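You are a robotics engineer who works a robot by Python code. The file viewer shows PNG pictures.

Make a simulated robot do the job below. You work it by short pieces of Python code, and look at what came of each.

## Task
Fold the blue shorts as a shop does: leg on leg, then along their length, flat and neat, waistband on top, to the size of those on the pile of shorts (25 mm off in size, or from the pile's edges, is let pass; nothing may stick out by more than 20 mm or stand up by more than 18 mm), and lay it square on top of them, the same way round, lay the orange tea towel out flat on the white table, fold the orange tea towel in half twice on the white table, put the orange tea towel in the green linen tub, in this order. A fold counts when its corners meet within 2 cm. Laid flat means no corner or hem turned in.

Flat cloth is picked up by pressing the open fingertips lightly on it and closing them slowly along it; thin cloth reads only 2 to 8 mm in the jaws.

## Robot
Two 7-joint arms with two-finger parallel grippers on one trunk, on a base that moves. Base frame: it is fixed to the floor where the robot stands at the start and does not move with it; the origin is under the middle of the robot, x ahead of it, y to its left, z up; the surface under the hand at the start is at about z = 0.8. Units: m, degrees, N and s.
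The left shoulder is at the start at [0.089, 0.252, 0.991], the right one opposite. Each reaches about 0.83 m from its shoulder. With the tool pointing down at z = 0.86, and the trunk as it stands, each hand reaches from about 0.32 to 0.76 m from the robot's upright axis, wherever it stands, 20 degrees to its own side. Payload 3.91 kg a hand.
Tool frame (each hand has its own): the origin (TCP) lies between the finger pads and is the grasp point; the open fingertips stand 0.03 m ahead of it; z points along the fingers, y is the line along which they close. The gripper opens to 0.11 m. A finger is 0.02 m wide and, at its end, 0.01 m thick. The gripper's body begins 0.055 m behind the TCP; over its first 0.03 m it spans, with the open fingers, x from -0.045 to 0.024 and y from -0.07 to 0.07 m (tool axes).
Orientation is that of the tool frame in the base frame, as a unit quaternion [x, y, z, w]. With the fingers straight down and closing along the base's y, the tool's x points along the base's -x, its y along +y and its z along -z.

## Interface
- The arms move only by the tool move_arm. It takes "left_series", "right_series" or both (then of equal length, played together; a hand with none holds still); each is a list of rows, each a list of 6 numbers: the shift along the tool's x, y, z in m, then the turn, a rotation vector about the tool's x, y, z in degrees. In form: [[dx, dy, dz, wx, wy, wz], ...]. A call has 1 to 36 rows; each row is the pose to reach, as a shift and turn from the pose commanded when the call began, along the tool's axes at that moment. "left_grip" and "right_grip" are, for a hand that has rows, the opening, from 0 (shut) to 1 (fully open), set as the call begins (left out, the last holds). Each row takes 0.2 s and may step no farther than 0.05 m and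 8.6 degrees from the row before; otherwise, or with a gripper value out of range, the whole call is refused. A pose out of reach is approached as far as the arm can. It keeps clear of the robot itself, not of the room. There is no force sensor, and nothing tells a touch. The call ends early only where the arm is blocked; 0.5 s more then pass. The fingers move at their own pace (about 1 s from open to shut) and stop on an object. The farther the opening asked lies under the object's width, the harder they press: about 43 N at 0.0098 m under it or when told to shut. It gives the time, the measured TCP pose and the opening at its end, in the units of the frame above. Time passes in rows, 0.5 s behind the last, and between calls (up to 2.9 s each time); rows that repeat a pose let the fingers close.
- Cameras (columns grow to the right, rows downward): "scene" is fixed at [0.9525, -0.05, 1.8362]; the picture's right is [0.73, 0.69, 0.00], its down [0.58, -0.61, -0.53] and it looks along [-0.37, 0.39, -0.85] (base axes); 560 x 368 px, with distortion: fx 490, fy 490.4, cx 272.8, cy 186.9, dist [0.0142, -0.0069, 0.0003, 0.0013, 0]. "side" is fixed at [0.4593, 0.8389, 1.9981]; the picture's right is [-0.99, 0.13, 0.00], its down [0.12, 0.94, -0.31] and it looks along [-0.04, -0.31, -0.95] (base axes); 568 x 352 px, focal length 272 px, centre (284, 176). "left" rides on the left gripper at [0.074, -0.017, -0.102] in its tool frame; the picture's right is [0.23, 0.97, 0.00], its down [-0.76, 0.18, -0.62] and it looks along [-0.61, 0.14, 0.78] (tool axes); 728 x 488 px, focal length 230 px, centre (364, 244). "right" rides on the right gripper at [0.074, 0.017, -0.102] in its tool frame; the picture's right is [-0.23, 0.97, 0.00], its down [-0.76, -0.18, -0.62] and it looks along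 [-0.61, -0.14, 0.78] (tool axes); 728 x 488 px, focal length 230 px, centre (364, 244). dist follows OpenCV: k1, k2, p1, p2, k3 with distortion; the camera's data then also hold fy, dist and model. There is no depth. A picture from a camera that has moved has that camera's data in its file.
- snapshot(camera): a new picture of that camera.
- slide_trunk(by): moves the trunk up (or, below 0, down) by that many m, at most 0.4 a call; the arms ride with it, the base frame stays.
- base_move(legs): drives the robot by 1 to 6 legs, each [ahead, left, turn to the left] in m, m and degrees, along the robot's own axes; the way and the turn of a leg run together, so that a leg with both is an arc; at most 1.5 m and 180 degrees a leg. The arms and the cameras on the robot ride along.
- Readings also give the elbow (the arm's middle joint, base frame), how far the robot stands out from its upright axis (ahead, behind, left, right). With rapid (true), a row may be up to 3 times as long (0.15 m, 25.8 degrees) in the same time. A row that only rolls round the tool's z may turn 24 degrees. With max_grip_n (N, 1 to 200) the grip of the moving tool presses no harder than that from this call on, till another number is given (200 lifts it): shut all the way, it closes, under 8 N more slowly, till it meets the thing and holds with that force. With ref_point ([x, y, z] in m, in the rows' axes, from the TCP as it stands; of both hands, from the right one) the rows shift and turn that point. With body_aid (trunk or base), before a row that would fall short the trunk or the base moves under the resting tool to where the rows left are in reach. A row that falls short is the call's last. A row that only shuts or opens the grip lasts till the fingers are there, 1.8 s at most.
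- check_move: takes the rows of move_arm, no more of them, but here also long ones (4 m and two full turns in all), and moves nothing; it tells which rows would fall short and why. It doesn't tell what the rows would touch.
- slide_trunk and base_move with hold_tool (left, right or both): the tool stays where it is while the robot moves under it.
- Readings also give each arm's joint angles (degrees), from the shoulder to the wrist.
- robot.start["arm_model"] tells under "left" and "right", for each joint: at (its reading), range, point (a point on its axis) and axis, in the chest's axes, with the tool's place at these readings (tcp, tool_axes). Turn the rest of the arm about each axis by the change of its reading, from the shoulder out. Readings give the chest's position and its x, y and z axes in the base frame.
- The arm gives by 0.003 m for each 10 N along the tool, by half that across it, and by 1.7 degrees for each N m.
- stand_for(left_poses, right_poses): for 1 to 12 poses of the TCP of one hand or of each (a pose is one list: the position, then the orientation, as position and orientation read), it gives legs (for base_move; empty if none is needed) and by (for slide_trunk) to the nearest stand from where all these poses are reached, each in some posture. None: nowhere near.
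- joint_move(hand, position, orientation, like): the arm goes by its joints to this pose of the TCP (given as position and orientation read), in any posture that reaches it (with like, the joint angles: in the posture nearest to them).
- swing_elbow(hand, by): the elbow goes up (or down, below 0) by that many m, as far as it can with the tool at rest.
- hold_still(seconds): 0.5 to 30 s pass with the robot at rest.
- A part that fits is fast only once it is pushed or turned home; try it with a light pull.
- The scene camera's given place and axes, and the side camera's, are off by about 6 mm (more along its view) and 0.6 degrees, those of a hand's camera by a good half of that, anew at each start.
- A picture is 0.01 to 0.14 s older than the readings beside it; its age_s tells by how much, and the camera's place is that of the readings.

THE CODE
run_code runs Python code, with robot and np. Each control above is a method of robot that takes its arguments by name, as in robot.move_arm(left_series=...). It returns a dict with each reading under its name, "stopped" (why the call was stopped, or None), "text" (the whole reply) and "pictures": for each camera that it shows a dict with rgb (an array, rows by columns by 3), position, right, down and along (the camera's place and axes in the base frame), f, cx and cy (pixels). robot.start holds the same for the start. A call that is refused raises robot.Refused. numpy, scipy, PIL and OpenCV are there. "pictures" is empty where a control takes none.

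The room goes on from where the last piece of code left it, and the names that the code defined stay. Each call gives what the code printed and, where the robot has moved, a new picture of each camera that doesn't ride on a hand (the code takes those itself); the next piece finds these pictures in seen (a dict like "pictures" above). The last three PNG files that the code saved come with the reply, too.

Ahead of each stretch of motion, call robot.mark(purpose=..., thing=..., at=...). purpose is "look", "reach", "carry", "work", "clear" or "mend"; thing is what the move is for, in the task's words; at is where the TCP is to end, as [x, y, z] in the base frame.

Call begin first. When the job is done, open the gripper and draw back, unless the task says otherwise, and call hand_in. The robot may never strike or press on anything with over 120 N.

Request:
begin()

```text
The code runs in /workdir/runs/start0.
time: 0.0
left_position: [0.3564, 0.4211, 1.153]
left_orientation: [0.003, 1.0, 0.0, 0.0]
left_grip_width: 0.11
left_joint angles: [44.4, 130.6, 21.8, 96.0, 136.6, -110.0, 19.6]
left_elbow: [0.0849, 0.4981, 1.218]
right_position: [0.4287, 0.0396, 1.0708]
right_orientation: [-0.002, 1.0, 0.001, 0.0]
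right_grip_width: 0.11
right_joint angles: [147.1, 1.7, -66.6, 82.2, -70.5, 115.0, -91.0]
right_elbow: [0.3971, -0.2341, 1.1212]
trunk travel left (down, up): [-0.25, 0.264]
robot x, y, heading: [0.0001, 0.0005, 0.0]
stands out: [0.49, 0.32, 0.58, 0.32]
chest position: [0.0735, 0.0002, 1.003]
chest axes: [[0.8068, 0.0, -0.5908], [0.0, 1.0, 0.0], [0.5908, 0.0, 0.8068]]
at 0 s; pictures: scene, side
```

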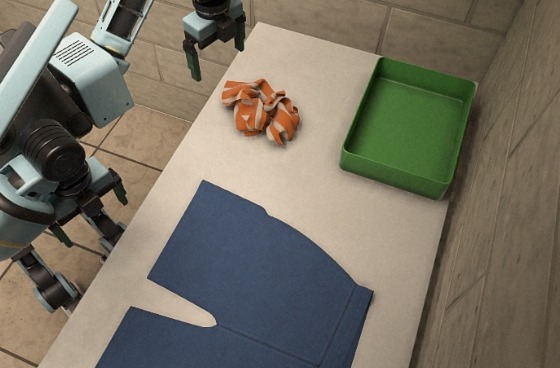

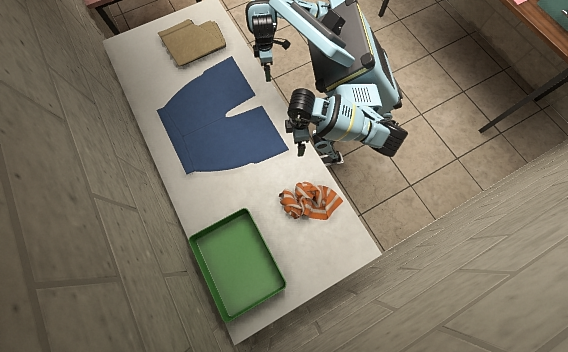

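```python
import json, os
from PIL import Image
print(os.getcwd())
for k,v in robot.start.items():
    if k=='pictures':
        for c,p in v.items(): print(c,{kk:(vv if kk!='rgb' else vv.shape) for kk,vv in p.items()})
    else: print(k,':',v)
print([m for m in dir(robot) if not m.startswith('_')])
P={}
for c in ['scene','side','left','right']:
    r=robot.snapshot(camera=c)
    P[c]=r['pictures'][c]
    print(c,{kk:(vv if kk!='rgb' else vv.shape) for kk,vv in P[c].items()})
Image.fromarray(P['left']['rgb']).resize((1456,976),Image.LANCZOS).save('l.png')
Image.fromarray(P['right']['rgb']).resize((1456,976),Image.LANCZOS).save('r.png')
Image.fromarray(P['side']['rgb']).resize((568*3,352*3),Image.LANCZOS).save('s.png')
```

```text
/workdir/runs/start0
stopped : None
text : time: 0.0
left_position: [0.3564, 0.4211, 1.153]
left_orientation: [0.003, 1.0, 0.0, 0.0]
left_grip_width: 0.11
left_joint angles: [44.4, 130.6, 21.8, 96.0, 136.6, -110.0, 19.6]
left_elbow: [0.0849, 0.4981, 1.218]
right_position: [0.4287, 0.0396, 1.0708]
right_orientation: [-0.002, 1.0, 0.001, 0.0]
right_grip_width: 0.11
right_joint angles: [147.1, 1.7, -66.6, 82.2, -70.5, 115.0, -91.0]
right_elbow: [0.3971, -0.2341, 1.1212]
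trunk travel left (down, up): [-0.25, 0.264]
robot x, y, heading: [0.0001, 0.0005, 0.0]
stands out: [0.49, 0.32, 0.58, 0.32]
chest position: [0.0735, 0.0002, 1.003]
chest axes: [[0.8068, 0.0, -0.5908], [0.0, 1.0, 0.0], [0.5908, 0.0, 0.8068]]
time : 0.0
left_position : [0.3564, 0.4211, 1.153]
left_orientation : [0.003, 1.0, 0.0, 0.0]
left_grip_width : 0.11
left_joint angles : [44.4, 130.6, 21.8, 96.0, 136.6, -110.0, 19.6]
left_elbow : [0.0849, 0.4981, 1.218]
right_position : [0.4287, 0.0396, 1.0708]
right_orientation : [-0.002, 1.0, 0.001, 0.0]
right_grip_width : 0.11
right_joint angles : [147.1, 1.7, -66.6, 82.2, -70.5, 115.0, -91.0]
right_elbow : [0.3971, -0.2341, 1.1212]
trunk travel left (down, up) : [-0.25, 0.264]
robot x, y, heading : [0.0001, 0.0005, 0.0]
stands out : [0.49, 0.32, 0.58, 0.32]
chest position : [0.0735, 0.0002, 1.003]
chest axes : [[0.8068, 0.0, -0.5908], [0.0, 1.0, 0.0], [0.5908, 0.0, 0.8068]]
scene {'position': array([ 0.9525, -0.05  ,  1.8362]), 'right': array([0.7261, 0.6876, 0.    ]), 'down': array([ 0.5822, -0.6148, -0.5319]), 'along': array([-0.3658,  0.3862, -0.8468]), 'f': 490.0, 'cx': 272.8, 'cy': 186.9, 'fy': 490.4, 'dist': array([ 0.0142, -0.0069,  0.0003,  0.0013,  0.    ]), 'model': 'radial', 'age_s': 0.083, 'rgb': (368, 560, 3)}
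right {'position': array([0.3562, 0.0554, 1.1718]), 'right': array([0.2212, 0.9752, 0.0035]), 'down': array([ 0.7628, -0.1752,  0.6225]), 'along': array([ 0.6076, -0.135 , -0.7827]), 'f': 230.5, 'cx': 364.0, 'cy': 244.0, 'age_s': 0.031, 'rgb': (488, 728, 3)}
left {'position': array([0.2829, 0.4037, 1.2558]), 'right': array([-0.2233,  0.9748,  0.0018]), 'down': array([0.763 , 0.1736, 0.6226]), 'along': array([ 0.6066,  0.1405, -0.7825]), 'f': 230.5, 'cx': 364.0, 'cy': 244.0, 'age_s': 0.041, 'rgb': (488, 728, 3)}
side {'position': array([0.4593, 0.8389, 1.9981]), 'right': array([-0.9914,  0.1305,  0.    ]), 'down': array([ 0.124 ,  0.9423, -0.3108]), 'along': array([-0.0406, -0.3082, -0.9505]), 'f': 271.6, 'cx': 284.0, 'cy': 176.0, 'age_s': 0.124, 'rgb': (352, 568, 3)}
arm_model : {'left': {'at': [44.43, 130.57, 21.76, 96.04, 136.64, -110.01, 19.57], 'range': [[-66.0, 170.0], [-23.0, 147.0], [-147.0, 147.0], [2.0, 144.0], [-164.0, 164.0], [-115.0, 115.0], [-172.0, 172.0]], 'point': [[0.02, 0.182, 0.0], [0.02, 0.252, 0.0], [-0.0255, 0.3278, 0.0464], [-0.1175, 0.4976, 0.1801], [-0.0794, 0.488, 0.2751], [0.0275, 0.4212, 0.4417], [0.0599, 0.4213, 0.3973]], 'axis': [[0.0, -1.0, 0.0], [0.7141, 0.0, 0.7001], [0.4553, -0.7596, -0.4644], [0.7586, 0.6041, -0.2443], [-0.5114, 0.3197, -0.7976], [-0.2743, -0.9404, -0.2011], [-0.5902, -0.0005, 0.8073]], 'slides': [False, False, False, False, False, False, False], 'tcp': [0.1396, 0.4213, 0.2883], 'tool_axes': [[-0.8073, 0.0055, -0.5902], [0.0042, 1.0, 0.0037], [0.5902, 0.0005, -0.8073]]}, 'right': {'at': [147.12, 1.68, -66.63, 82.16, -70.55, 115.03, -91.02], 'range': [[-66.0, 170.0], [-23.0, 147.0], [-147.0, 147.0], [2.0, 144.0], [-164.0, 164.0], [-115.0, 115.0], [-172.0, 172.0]], 'point': [[0.02, -0.182, 0.0], [0.02, -0.252, 0.0], [0.0742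, -0.2549, 0.0838], [0.191, -0.2342, 0.2865], [0.1847, -0.1499, 0.3449], [0.1342, 0.0392, 0.4181], [0.1667, 0.0393, 0.3737]], 'axis': [[0.0, -1.0, 0.0], [0.8398, 0.0, -0.5429], [0.5426, -0.0293, 0.8395], [-0.7772, -0.3965, 0.4886], [-0.2416, 0.905, 0.3502], [-0.8067, 0.0133, -0.5909], [0.591, 0.0024, -0.8067]], 'slides': [False, False, False, False, False, False, False], 'tcp': [0.2465, 0.0396, 0.2648], 'tool_axes': [[-0.8067, -0.0044, -0.591], [-0.005, 1.0, -0.0007], [0.591, 0.0024, -0.8067]]}}
['Refused', 'start']
scene {'position': array([ 0.9525, -0.05  ,  1.8362]), 'right': array([0.7261, 0.6876, 0.    ]), 'down': array([ 0.5822, -0.6148, -0.5319]), 'along': array([-0.3658,  0.3862, -0.8468]), 'f': 490.0, 'cx': 272.8, 'cy': 186.9, 'fy': 490.4, 'dist': array([ 0.0142, -0.0069,  0.0003,  0.0013,  0.    ]), 'model': 'radial', 'age_s': 0.083, 'rgb': (368, 560, 3)}
side {'position': array([0.4593, 0.8389, 1.9981]), 'right': array([-0.9914,  0.1305,  0.    ]), 'down': array([ 0.124 ,  0.9423, -0.3108]), 'along': array([-0.0406, -0.3082, -0.9505]), 'f': 271.6, 'cx': 284.0, 'cy': 176.0, 'age_s': 0.124, 'rgb': (352, 568, 3)}
left {'position': array([0.2829, 0.4037, 1.2558]), 'right': array([-0.2233,  0.9748,  0.0018]), 'down': array([0.763 , 0.1736, 0.6226]), 'along': array([ 0.6066,  0.1405, -0.7825]), 'f': 230.5, 'cx': 364.0, 'cy': 244.0, 'age_s': 0.041, 'rgb': (488, 728, 3)}
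right {'position': array([0.3562, 0.0554, 1.1718]), 'right': array([0.2212, 0.9752, 0.0035]), 'down': array([ 0.7628, -0.1752,  0.6225]), 'along': array([ 0.6076, -0.135 , -0.7827]), 'f': 230.5, 'cx': 364.0, 'cy': 244.0, 'age_s': 0.031, 'rgb': (488, 728, 3)}
at 0 s; pictures: l.png, r.png, s.png
```

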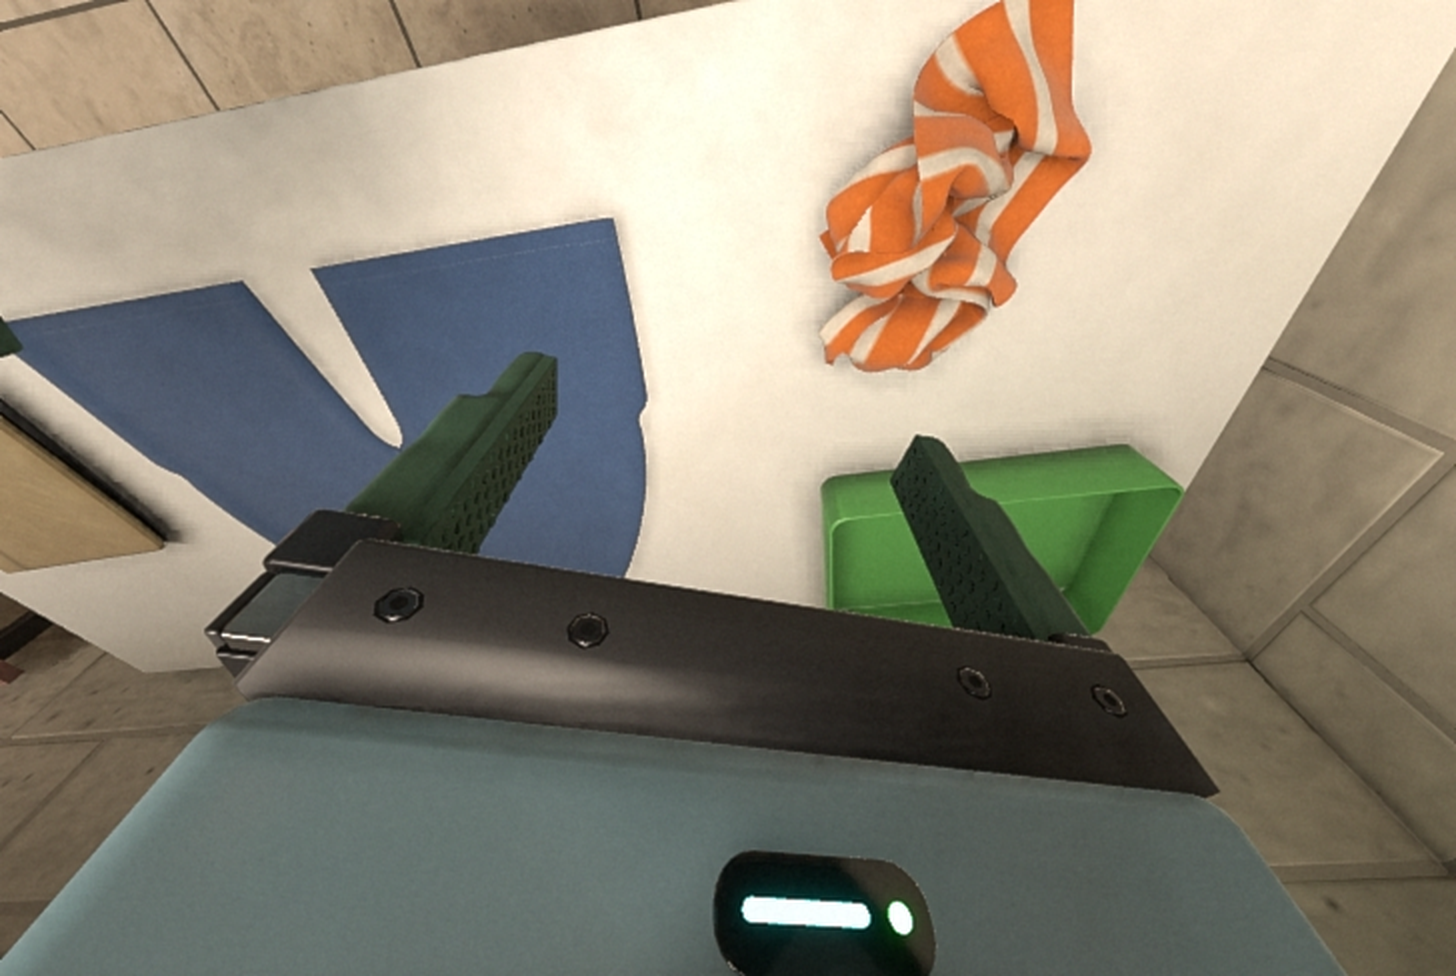

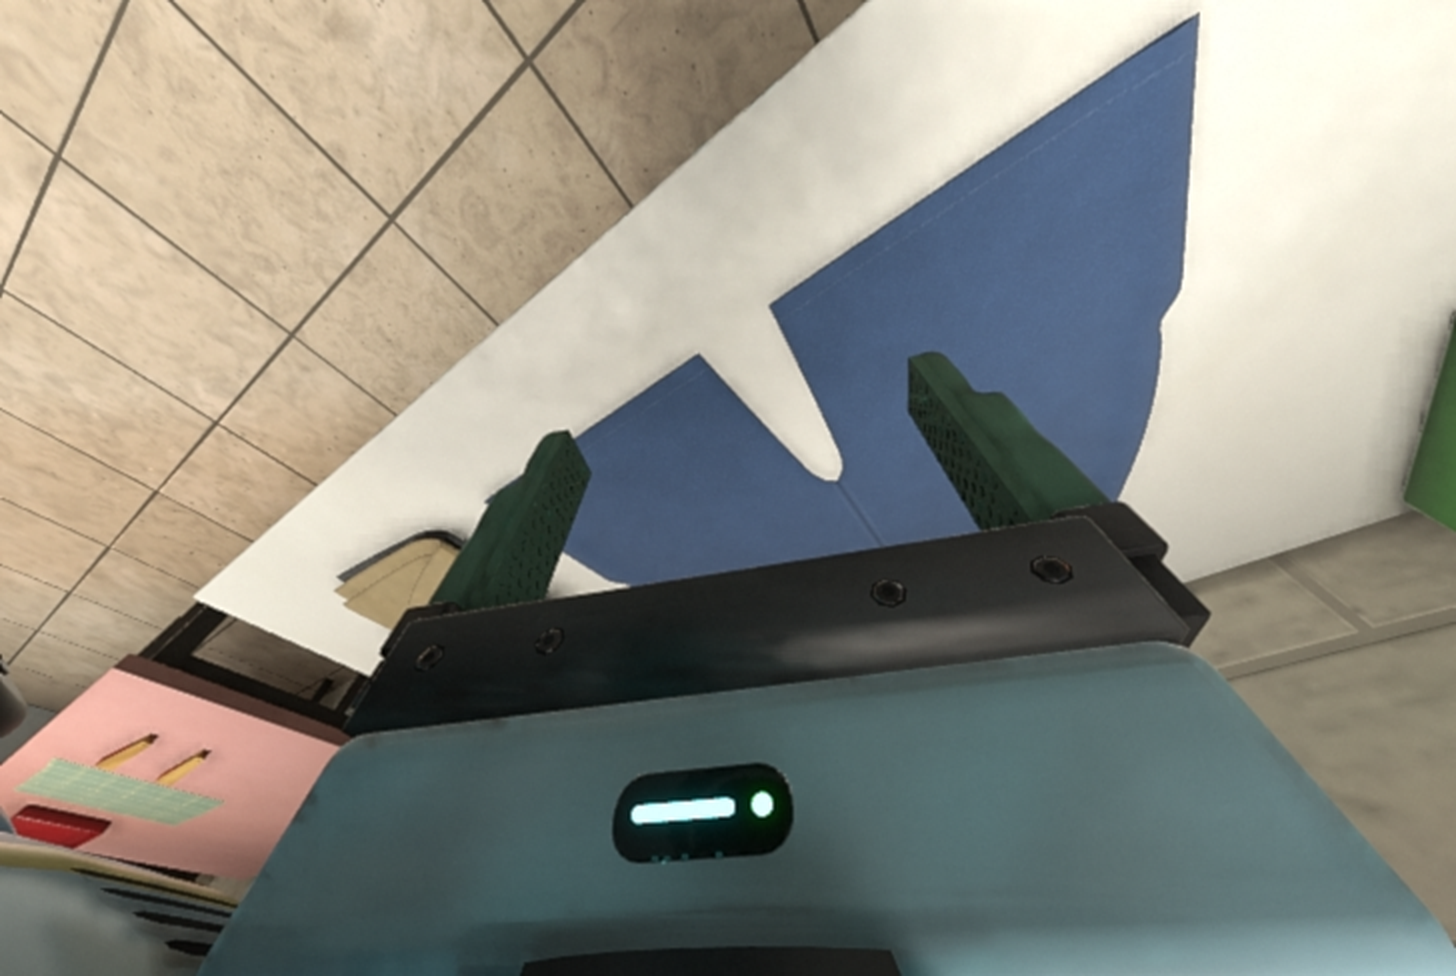

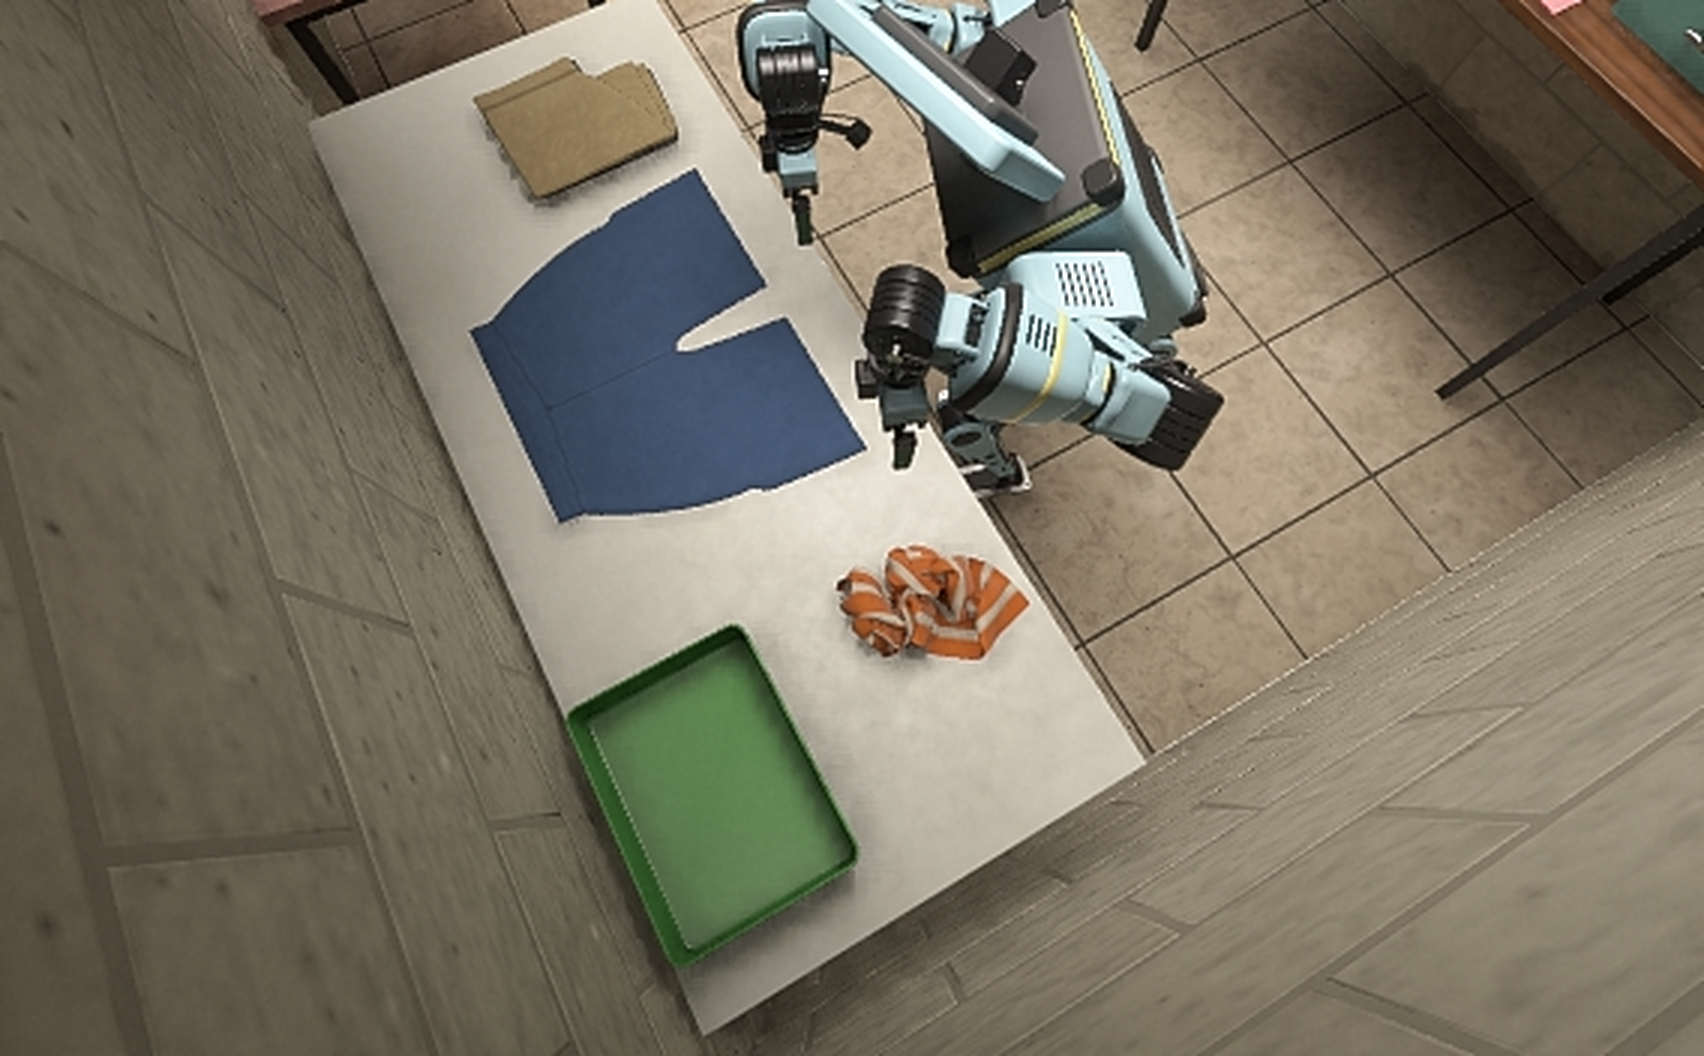

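```python
import cv2
from scipy.spatial.transform import Rotation as R, Slerp
def proj(p,X):
    X=np.asarray(X,float); d=X-np.array(p['position'])
    x=d@np.array(p['right']); y=d@np.array(p['down']); z=d@np.array(p['along'])
    z=np.where(z<1e-3,1e-3,z)
    x=x/z;y=y/z
    if 'dist' in p and p['dist'] is not None:
        k1,k2,p1,p2,k3=p['dist']; r2=np.minimum(x*x+y*y,2)
        f=1+k1*r2+k2*r2**2+k3*r2**3
        x,y=x*f+2*p1*x*y+p2*(r2+2*x*x), y*f+p1*(r2+2*y*y)+2*p2*x*y
    return np.stack([p['f']*x+p['cx'],p.get('fy',p['f'])*y+p['cy']],-1)
def ray(p,u,v):
    if 'dist' in p and p['dist'] is not None:
        K=np.array([[p['f'],0,p['cx']],[0,p.get('fy',p['f']),p['cy']],[0,0,1]])
        x,y=cv2.undistortPoints(np.array([[[u,v]]],float),K,np.array(p['dist'],float))[0,0]
    else: x=(u-p['cx'])/p['f'];y=(v-p['cy'])/p['f']
    d=x*np.array(p['right'])+y*np.array(p['down'])+np.array(p['along'])
    return np.array(p['position']),d/np.linalg.norm(d)
def back(p,u,v,z=0.8):
    o,d=ray(p,u,v); return o+d*(z-o[2])/d[2]
def tri(obs):
    A=np.zeros((3,3));b=np.zeros(3)
    for p,u,v in obs:
        o,d=ray(p,u,v);M=np.eye(3)-np.outer(d,d);A+=M;b+=M@o
    X=np.linalg.solve(A,b)
    return X,[np.round(proj(p,X)-[u,v],1) for p,u,v in obs]
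def ortho(p,x0,x1,y0,y1,z=0.8,s=1000,grid=0.1):
    # picture: up = +x, left = +y
    xs=x1-(np.arange(int((x1-x0)*s))+.0)/s; ys=y1-(np.arange(int((y1-y0)*s))+.0)/s
    X,Y=np.meshgrid(xs,ys,indexing='ij')
    uv=proj(p,np.stack([X,Y,np.full_like(X,z)],-1)).astype(np.float32)
    im=cv2.remap(np.ascontiguousarray(p['rgb']),uv[...,0],uv[...,1],cv2.INTER_CUBIC)
    if grid:
        ov=im.copy()
        for g in np.arange(np.ceil(x0/grid-1e-6)*grid,x1,grid):
            r=int(round((x1-g)*s)); cv2.line(ov,(0,r),(im.shape[1],r),(255,255,0),1); cv2.putText(im,'%.2f'%g,(2,r-3),0,0.45,(255,0,0),1);cv2.putText(ov,'%.2f'%g,(2,r-3),0,0.45,(255,0,0),1)
        for g in np.arange(np.ceil(y0/grid-1e-6)*grid,y1,grid):
            c=int(round((y1-g)*s)); cv2.line(ov,(c,0),(c,im.shape[0]),(255,255,0),1); cv2.putText(im,'%.2f'%g,(c+2,12),0,0.45,(255,0,0),1);cv2.putText(ov,'%.2f'%g,(c+2,12),0,0.45,(255,0,0),1)
        im=cv2.addWeighted(im,0.7,ov,0.3,0)
    return im
def save(n,im): Image.fromarray(im).save(n)
save('a.png',ortho(P['side'],-0.1,1.4,-1.1,1.2,s=700))
save('b.png',ortho(P['scene'],-0.1,1.4,-1.1,1.2,s=700))
Image.fromarray(P['scene']['rgb']).resize((560*3,368*3),Image.LANCZOS).save('s.png')
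```

```text
at 0 s; pictures: a.png, b.png, s.png
```

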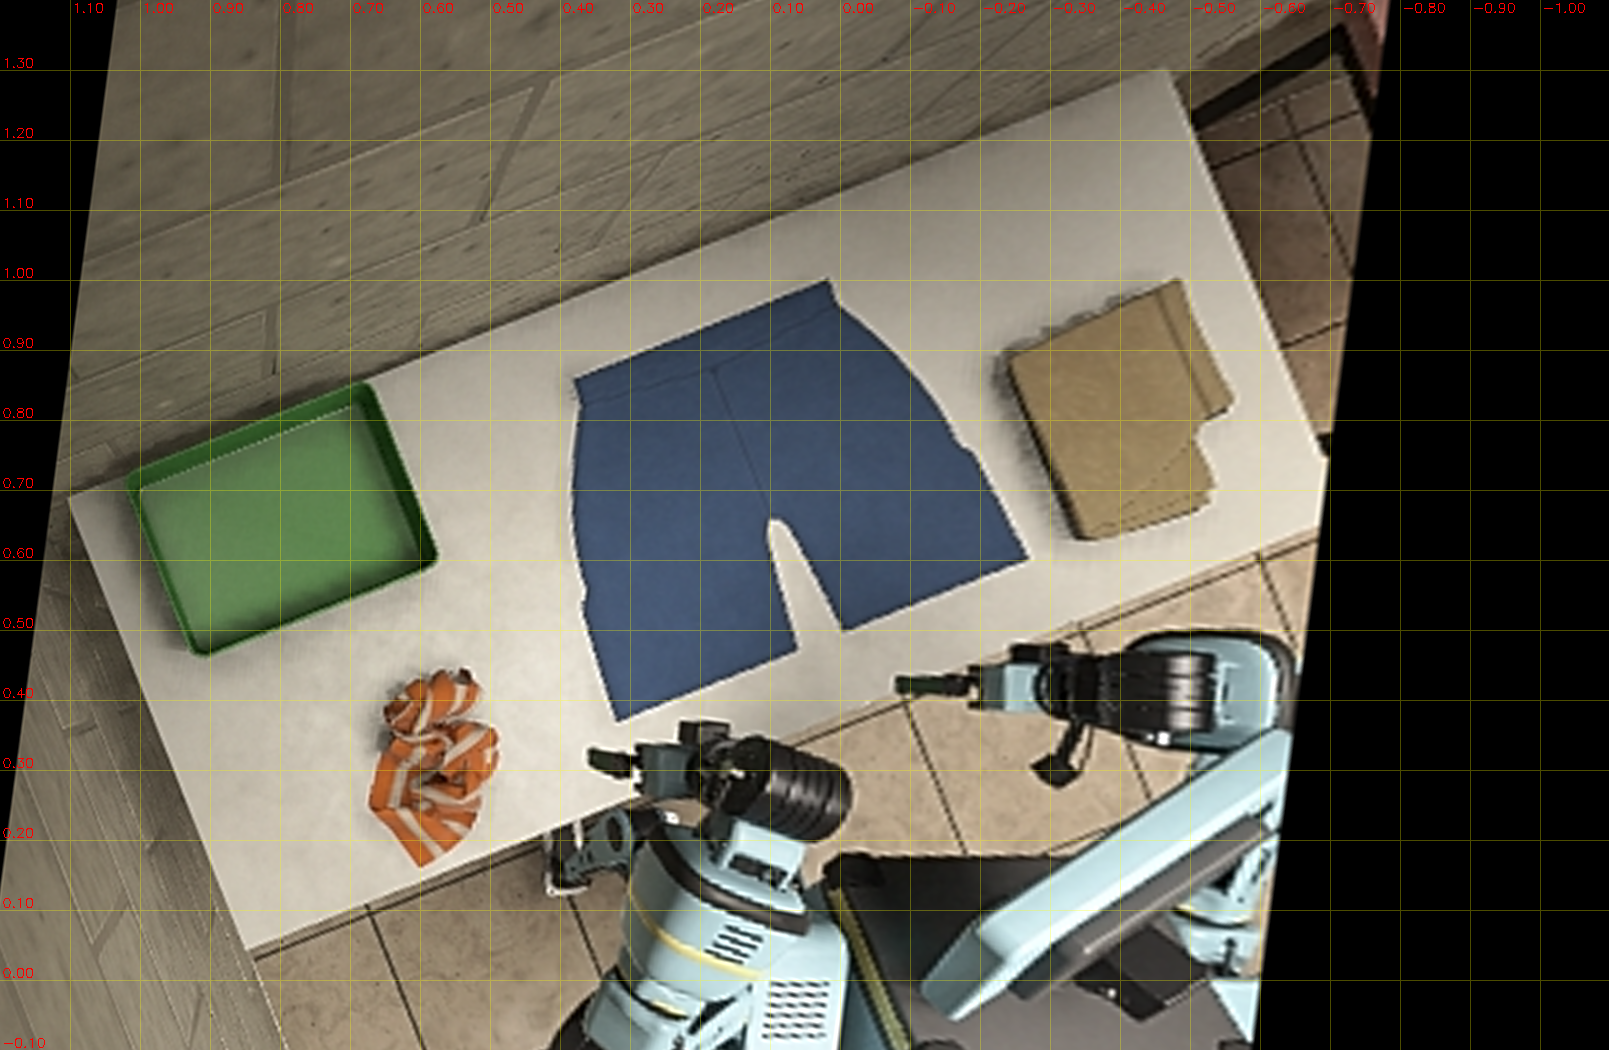

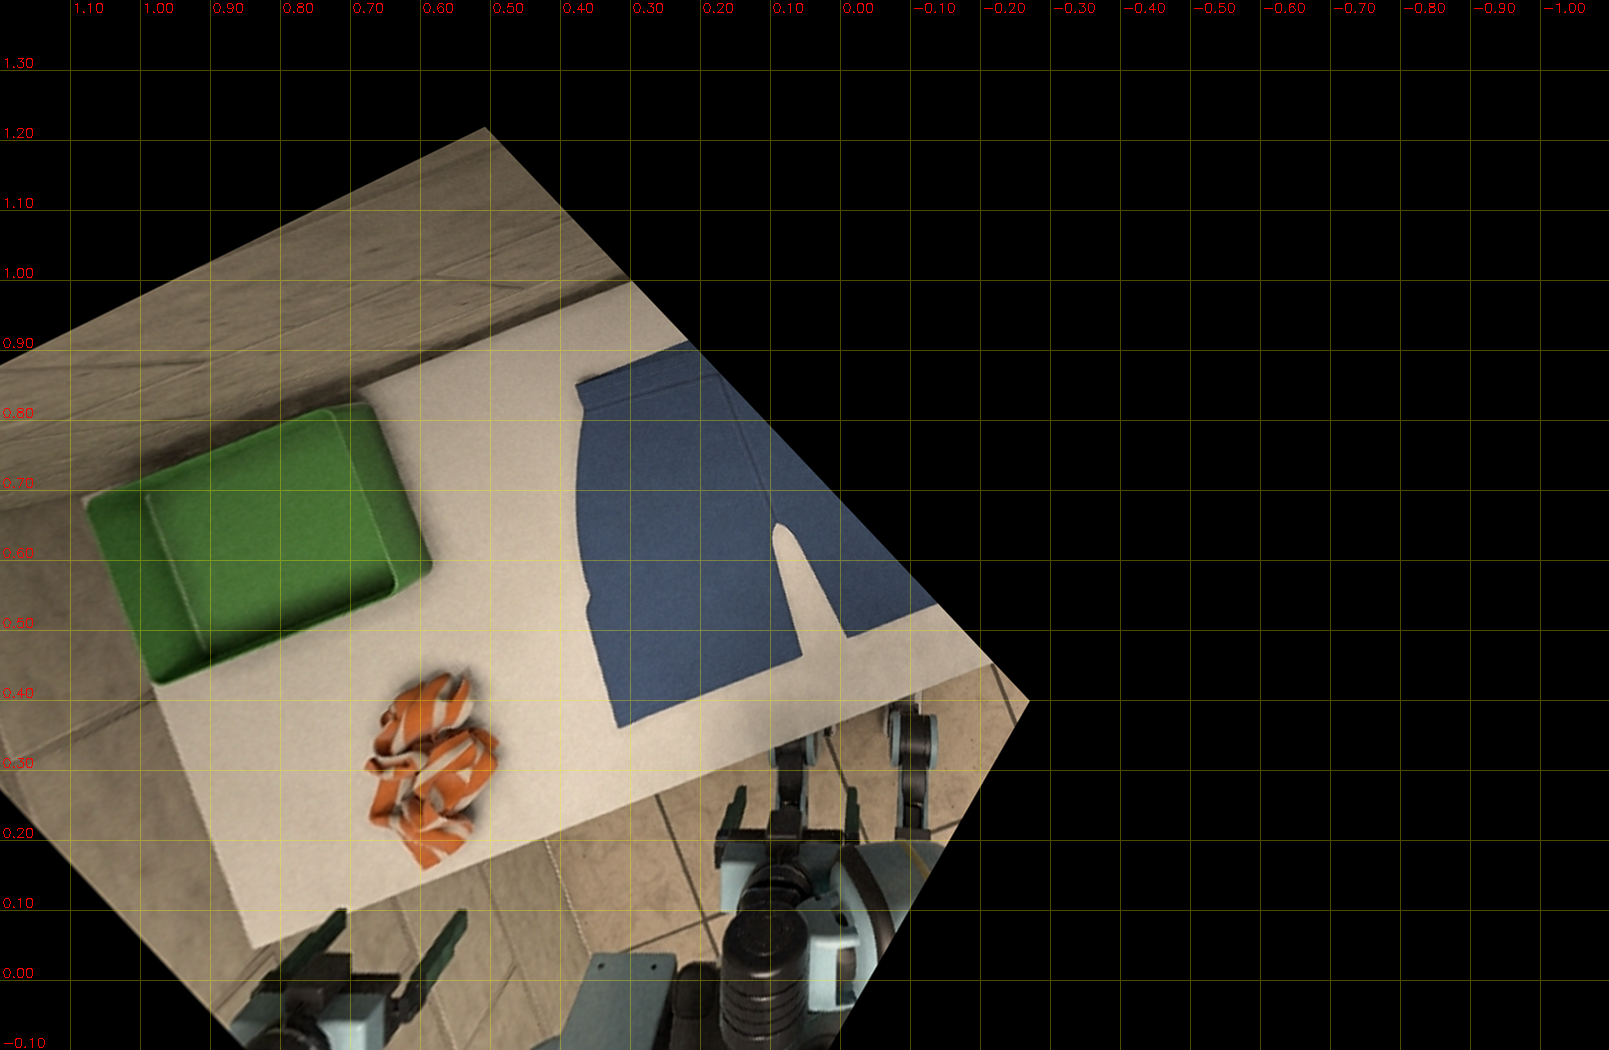

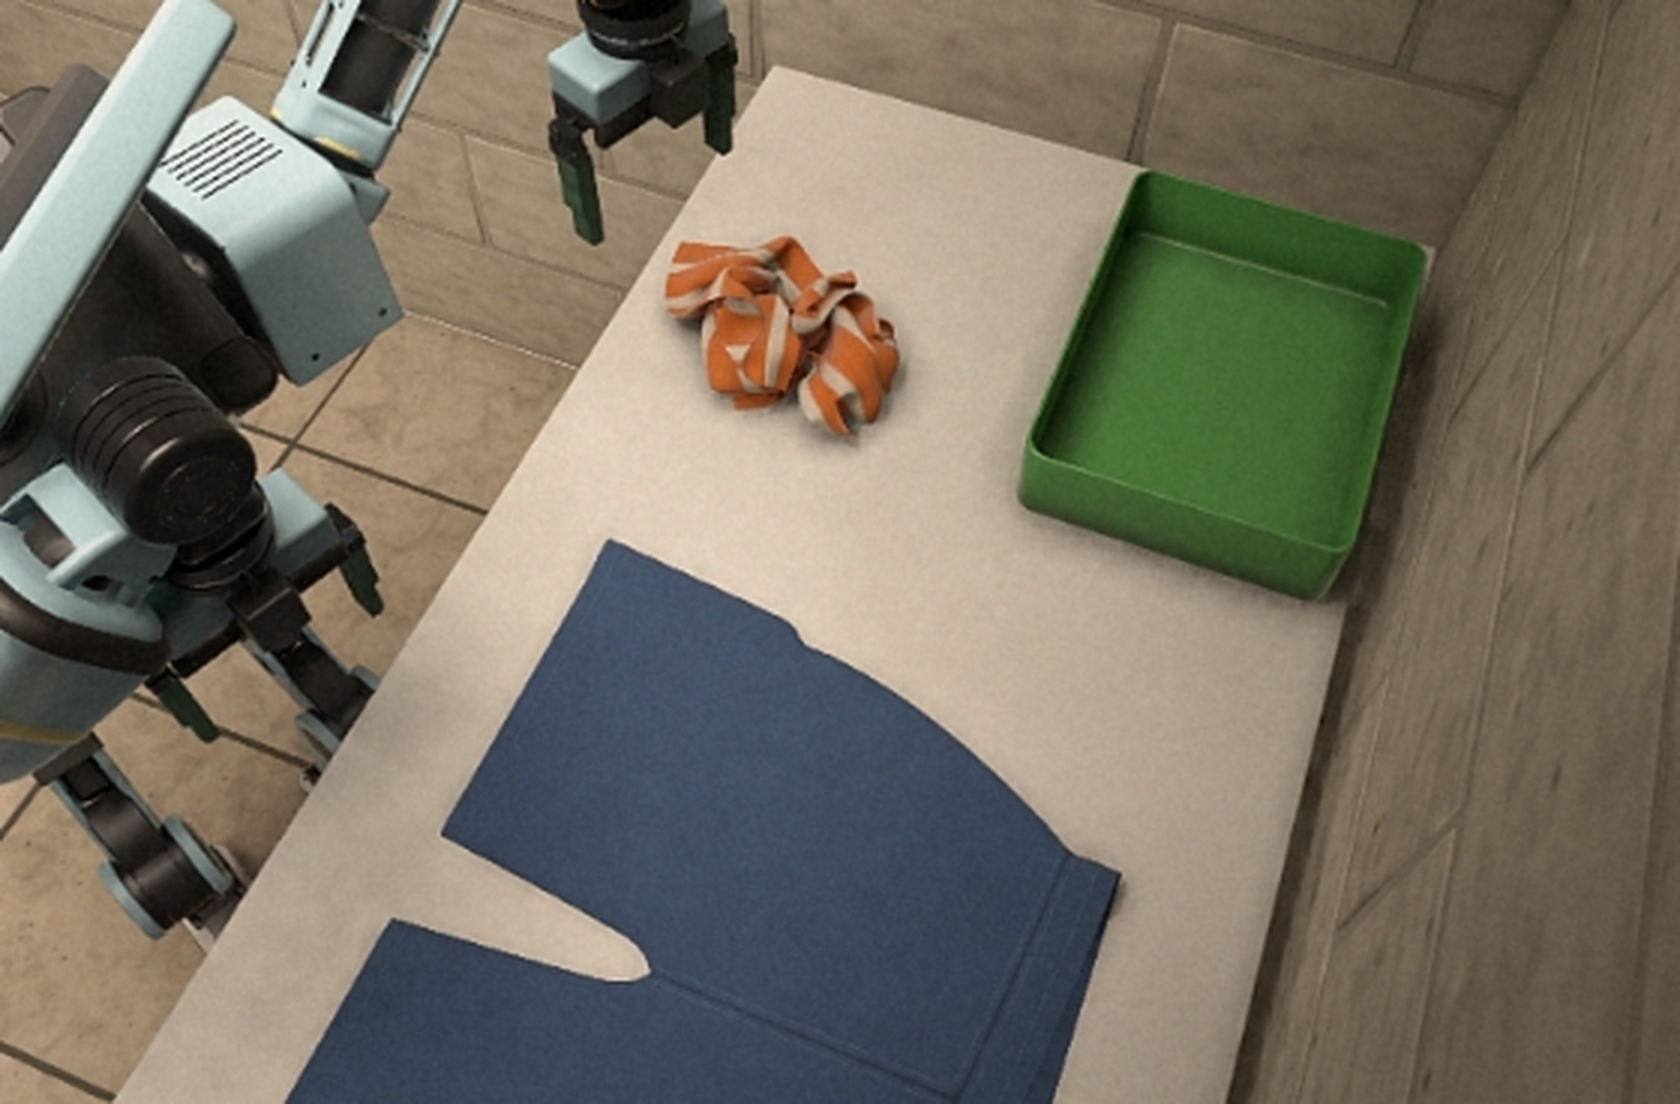

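```python
def sc(u,v,k): return ((u+0.5)/k-0.5,(v+0.5)/k-0.5)
F={
'hemL_out':{'scene':sc(609,539,3),'side':sc(867,450,3),'left':sc(613,218,2),'right':sc(1199,13,2)},
'hemL_in':{'scene':sc(441,834,3),'side':sc(786,317,3),'left':sc(311,268,2),'right':sc(769,305,2)},
'hemR_in':{'scene':sc(393,918,3),'side':sc(767,286,3),'left':sc(243,281,2),'right':sc(699,353,2)},
'crotch':{'scene':sc(651,971,3),'side':sc(677,349,3),'right':sc(837,481,2)},
'notchL':{'scene':sc(803,645,3),'side':sc(752,488,3),'left':sc(640,417,2),'right':sc(1161,320,2)},
'waistL':{'scene':sc(1121,874,3),'side':sc(559,523,3)},
'tFL':{'scene':sc(775,66,3),'side':sc(1145,763,3)},
'tBL':{'scene':sc(1435,247,3),'side':sc(704,1035,3)},
'tBR':{'side':sc(309,123,3),'left':sc(142,671,2)},
}
for k,o in F.items():
    X,e=tri([(P[c],*uv) for c,uv in o.items()])
    print(k,X.round(4),e)
    print('    ',{c:back(P[c],*uv)[:2].round(3) for c,uv in o.items()})
```

```text
hemL_out [0.367  0.3212 0.8049] [array([ 2.5, -0.6]), array([ 0.3, -0.5]), array([-1. , -0.4]), array([-2.5, -0.7])]
     {'scene': array([0.361, 0.317]), 'side': array([0.369, 0.322]), 'left': array([0.368, 0.322]), 'right': array([0.368, 0.328])}
hemL_in [0.4695 0.0596 0.8032] [array([ 2.7, -0.6]), array([ 0.3, -0.8]), array([0.8, 0.7]), array([-2.3, -1.1])]
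     {'scene': array([0.465, 0.055]), 'side': array([0.471, 0.062]), 'left': array([0.47 , 0.056]), 'right': array([0.473, 0.063])}
hemR_in [ 0.495  -0.0042  0.8039] [array([ 3. , -0.7]), array([ 0.3, -0.6]), array([1. , 0.5]), array([-2.6, -0.5])]
     {'scene': array([ 0.49 , -0.009]), 'side': array([ 0.497, -0.003]), 'left': array([ 0.496, -0.009]), 'right': array([ 0.498, -0.001])}
crotch [0.6563 0.0975 0.8022] [array([ 2.6, -1.1]), array([ 0.2, -0.5]), array([-1.8, -0.5])]
     {'scene': array([0.653, 0.092]), 'side': array([0.658, 0.099]), 'right': array([0.66 , 0.101])}
notchL [0.5537 0.3622 0.803 ] [array([ 2.9, -1.2]), array([ 0.6, -0.4]), array([-1.5, -1.3]), array([-1.8,  1. ])]
     {'scene': array([0.55 , 0.356]), 'side': array([0.557, 0.362]), 'left': array([0.558, 0.366]), 'right': array([0.554, 0.367])}
waistL [0.8548 0.38   0.8013] [array([1.8, 0.4]), array([ 0.8, -0.5])]
     {'scene': array([0.851, 0.378]), 'side': array([0.859, 0.381])}
tFL [0.0383 0.8486 0.7882] [array([0.5, 0.2]), array([ 0.3, -0.3])]
     {'scene': array([0.047, 0.838]), 'side': array([0.044, 0.849])}
tBL [0.687  1.1057 0.7843] [array([1.4, 0. ]), array([ 0.9, -0.7])]
     {'scene': array([0.688, 1.086]), 'side': array([0.687, 1.104])}
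tBR [ 1.3072 -0.4773  0.7921] [array([ 0.1, -0.7]), array([ 1.7, -0.2])]
     {'side': array([ 1.302, -0.463]), 'left': array([ 1.293, -0.469])}
at 0 s; pictures: none, as the robot has not moved
```

```python
TH=np.radians(21.5)
U=np.array([np.cos(TH),np.sin(TH),0]);V=np.array([-np.sin(TH),np.cos(TH),0]);Z=np.array([0,0,1.])
def W(u,v,z): return u*U+v*V+z*Z
def T(X): X=np.asarray(X); return np.array([X@U,X@V,X[2]])
def orthoT(p,x0,x1,y0,y1,z=0.8,s=1000,grid=0.1):
    q=dict(p)
    for k in ['position','right','down','along']: q[k]=T(np.array(p[k]))
    return ortho(q,x0,x1,y0,y1,z,s,grid)
def multi(c,n=6):
    ps=[robot.snapshot(camera=c)['pictures'][c] for i in range(n)]
    p=dict(ps[0]); p['rgb']=np.mean([q['rgb'].astype(float) for q in ps],0).round().astype(np.uint8); return p
P0={c:multi(c) for c in ['scene','side','left','right']}
save('a.png',orthoT(P0['side'],0.3,1.1,-1.0,0.8,s=900))
save('b.png',orthoT(P0['side'],0.35,0.9,-0.9,-0.4,z=0.83,s=2000,grid=0.05))
def crop(p,x0,x1,y0,y1,k): return np.array(Image.fromarray(p['rgb'][y0:y1,x0:x1]).resize(((x1-x0)*k,(y1-y0)*k),Image.BICUBIC))
a=crop(P0['side'],150,235,10,75,9);b=crop(P0['right'],155,240,255,320,9);c=crop(P0['left'],0,100,190,295,7)
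im=np.zeros((585+735,765*2,3),np.uint8);im[:585,:765]=a;im[:585,765:]=b;im[585:,:700]=c
save('c.png',im)
```

```text
at 0 s; pictures: a.png, b.png, c.png
```

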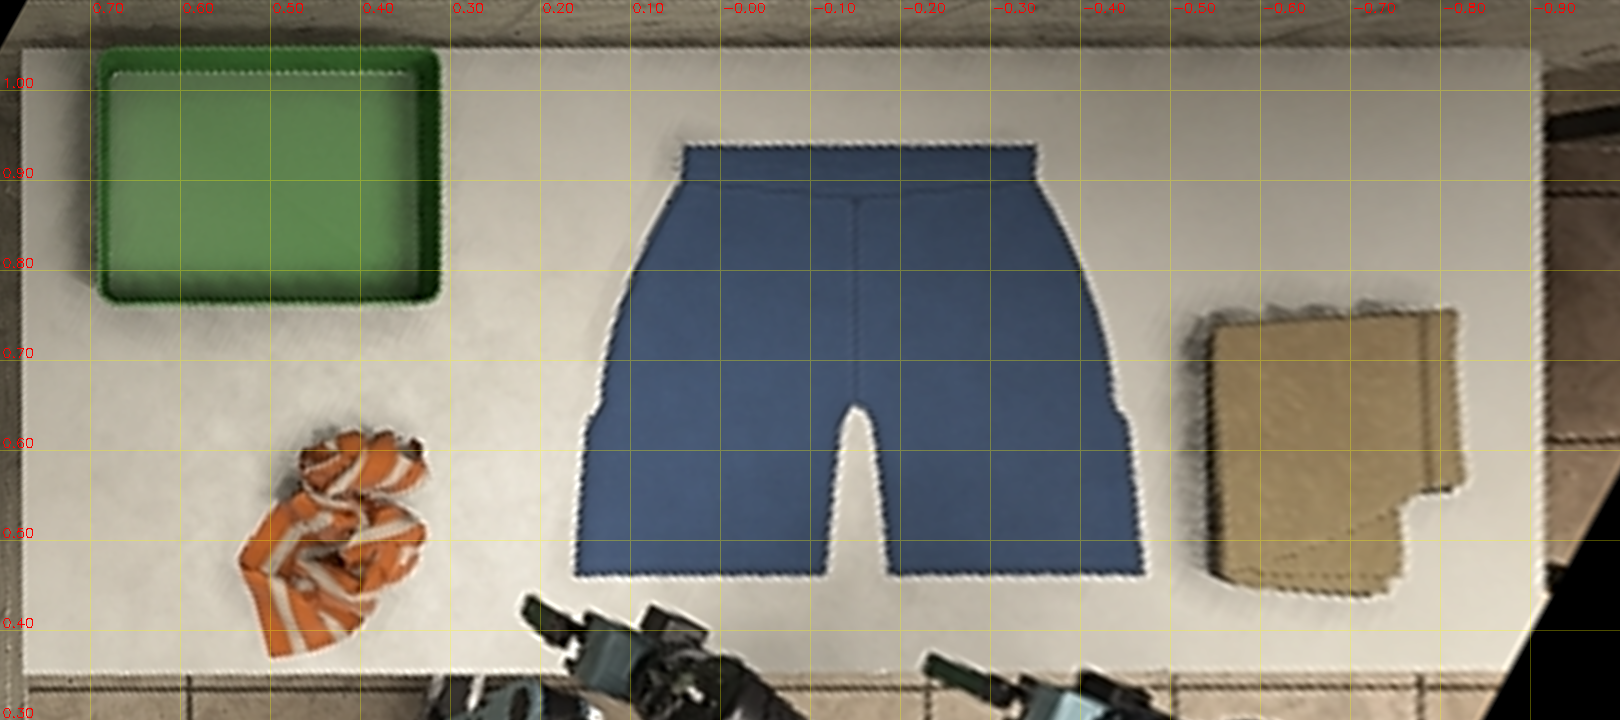

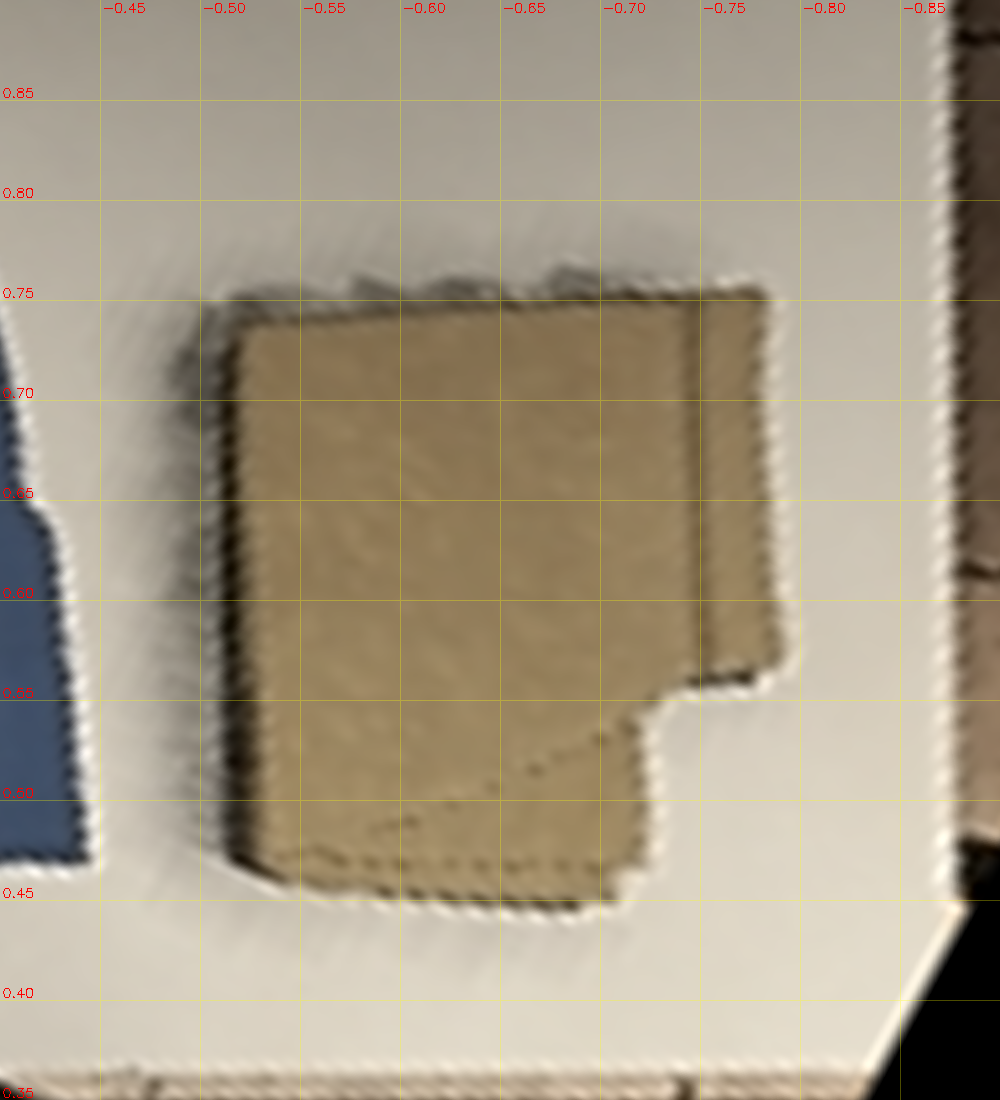

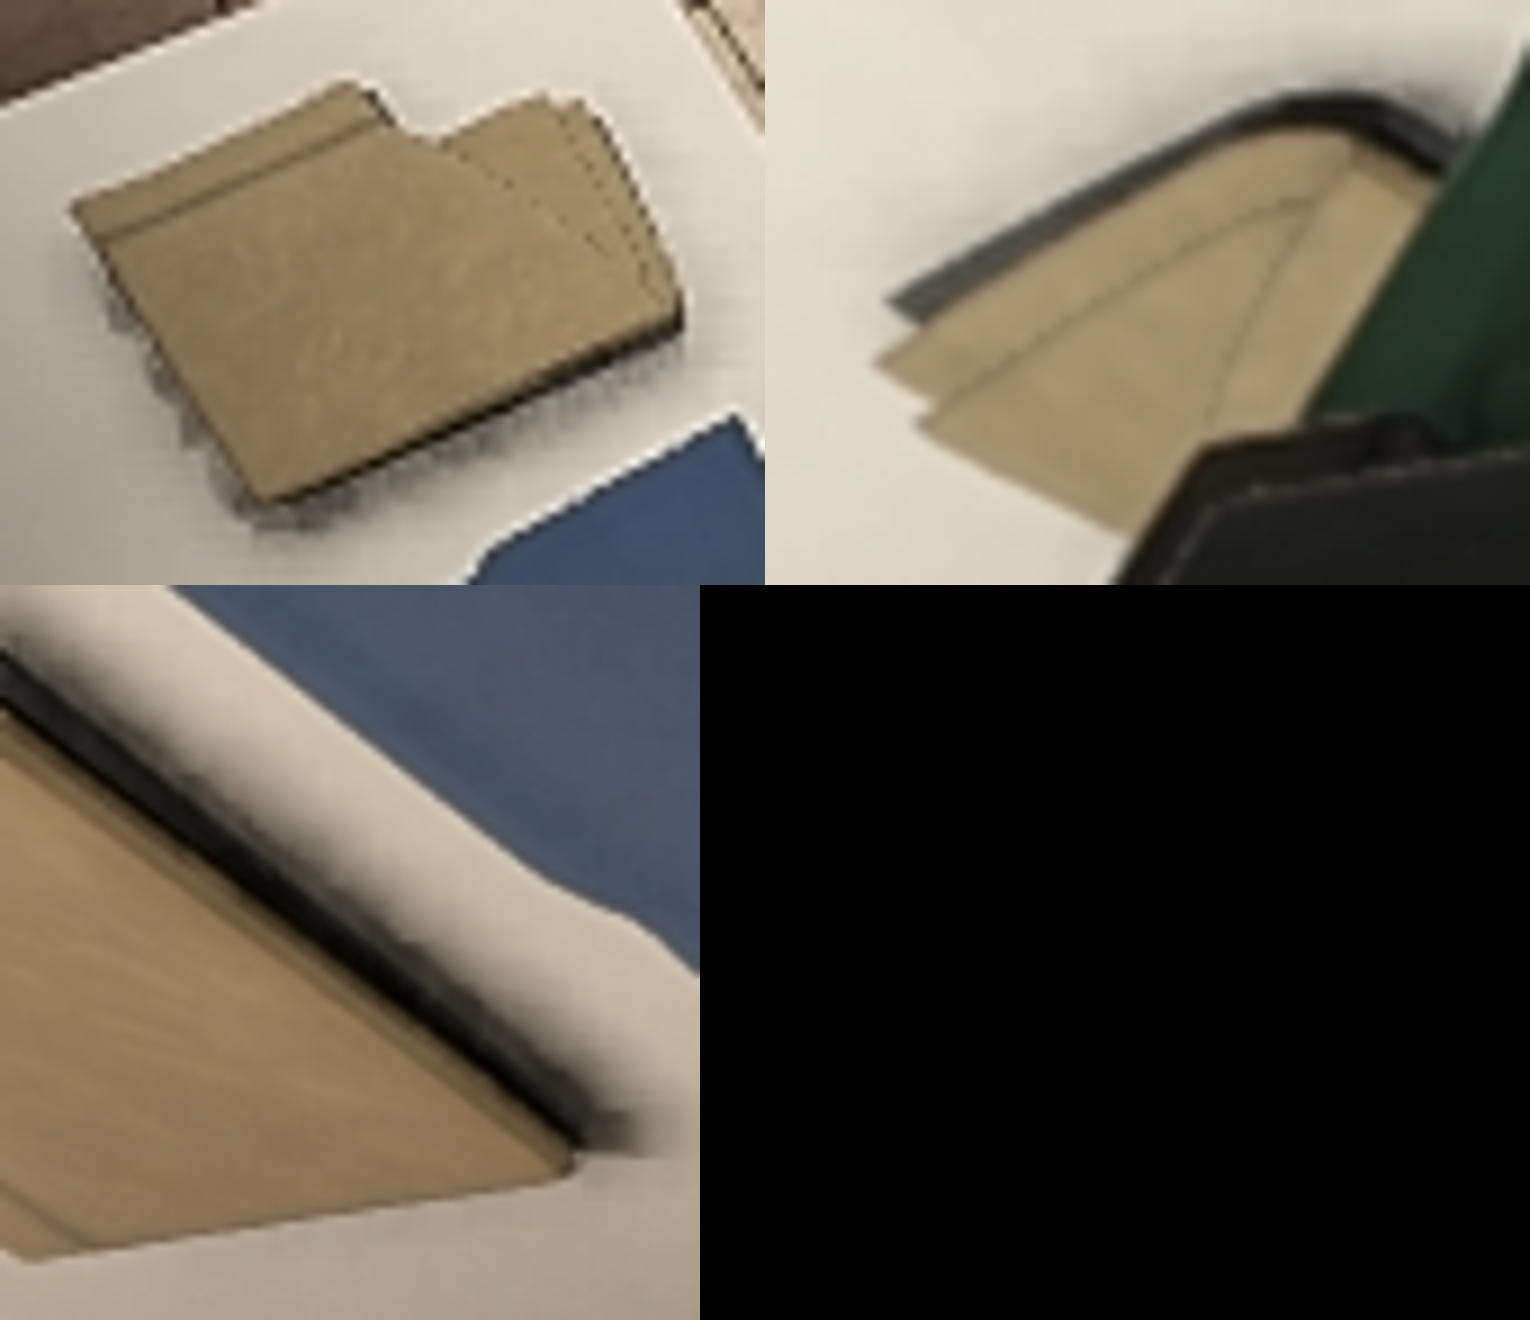

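```python
import time
def cs(x,y,x0,y0,k): return (x0+(x+0.5)/k-0.5,y0+(y+0.5)/k-0.5)
G={'hem_low':{'side':cs(585,98,150,10,9),'right':cs(872-765,360,155,255,9)},
'hem_up':{'side':cs(548,93,150,10,9),'right':cs(915-765,422,155,255,9)},
'waist_str':{'side':cs(68,206,150,10,9),'left':cs(25,1262-585,0,190,7)},
'crease_str':{'side':cs(262,503,150,10,9),'left':cs(575,1165-585,0,190,7)},
'crease_out':{'side':cs(680,300,150,10,9),'right':cs(1360-765,145,155,255,9)}}
for k,o in G.items():
    X,e=tri([(P[c],*uv) for c,uv in o.items()]); print(k,T(X).round(4),e)
def ori(yaw,tilt=0,lean=0):
    """table-frame yaw of the tool (0: closing along v, camera toward robot); tilt: about tool x; lean: about tool y"""
    R0=R.from_quat([0,1,0,0])
    return R.from_euler('z',yaw+21.5,degrees=True)*R0*R.from_euler('x',tilt,degrees=True)*R.from_euler('y',lean,degrees=True)
def pose(u,v,z,r): return list(W(u,v,z))+list(r.as_quat())
for name,(lp,rp) in {
 'Lfar':([pose(.92,-.34,.83,ori(0)),pose(.92,-.15,1.0,ori(0)),pose(.92,.04,.84,ori(0))],[pose(.48,-.46,.83,ori(0)),pose(.48,-.15,1.1,ori(0)),pose(.48,.16,.84,ori(0))]),
 'Rfar':([pose(.48,-.46,.83,ori(0)),pose(.48,-.15,1.1,ori(0)),pose(.48,.16,.84,ori(0))],[pose(.92,-.34,.83,ori(0)),pose(.92,-.15,1.0,ori(0)),pose(.92,.04,.84,ori(0))]),
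 'one':([pose(.92,-.34,.83,ori(0))],[pose(.48,-.46,.83,ori(0))]),
 'waist':([pose(.93,.02,.83,ori(90))],[pose(.93,-.13,.83,ori(-90))]),
 }.items():
    try: print(name,robot.stand_for(left_poses=lp,right_poses=rp)['text'])
    except Exception as e: print(name,e)
```

```text
hem_low [ 0.4457 -0.7164  0.8168] [array([-0.1,  0.8]), array([-2.1,  0.6])]
hem_up [ 0.465  -0.7274  0.82  ] [array([-0.1,  0.8]), array([-2.1,  0.7])]
waist_str [ 0.7527 -0.7977  0.8203] [array([ 0.3, -0.9]), array([3.1, 0.1])]
crease_str [ 0.7344 -0.5285  0.8235] [array([ 0.1, -0.5]), array([1.5, 0. ])]
crease_out [ 0.4653 -0.5239  0.8328] [array([0.2, 1.4]), array([-3.4,  1.8])]
Lfar legs: None
by: None
Rfar legs: None
by: None
one legs: [[0.45, -0.225, 0.0]]
by: 0.2
waist legs: [[0.375, 0.0, 0.0], [0.0, 0.0, 30.0]]
by: 0.2
at 0 s; pictures: scene, side
```

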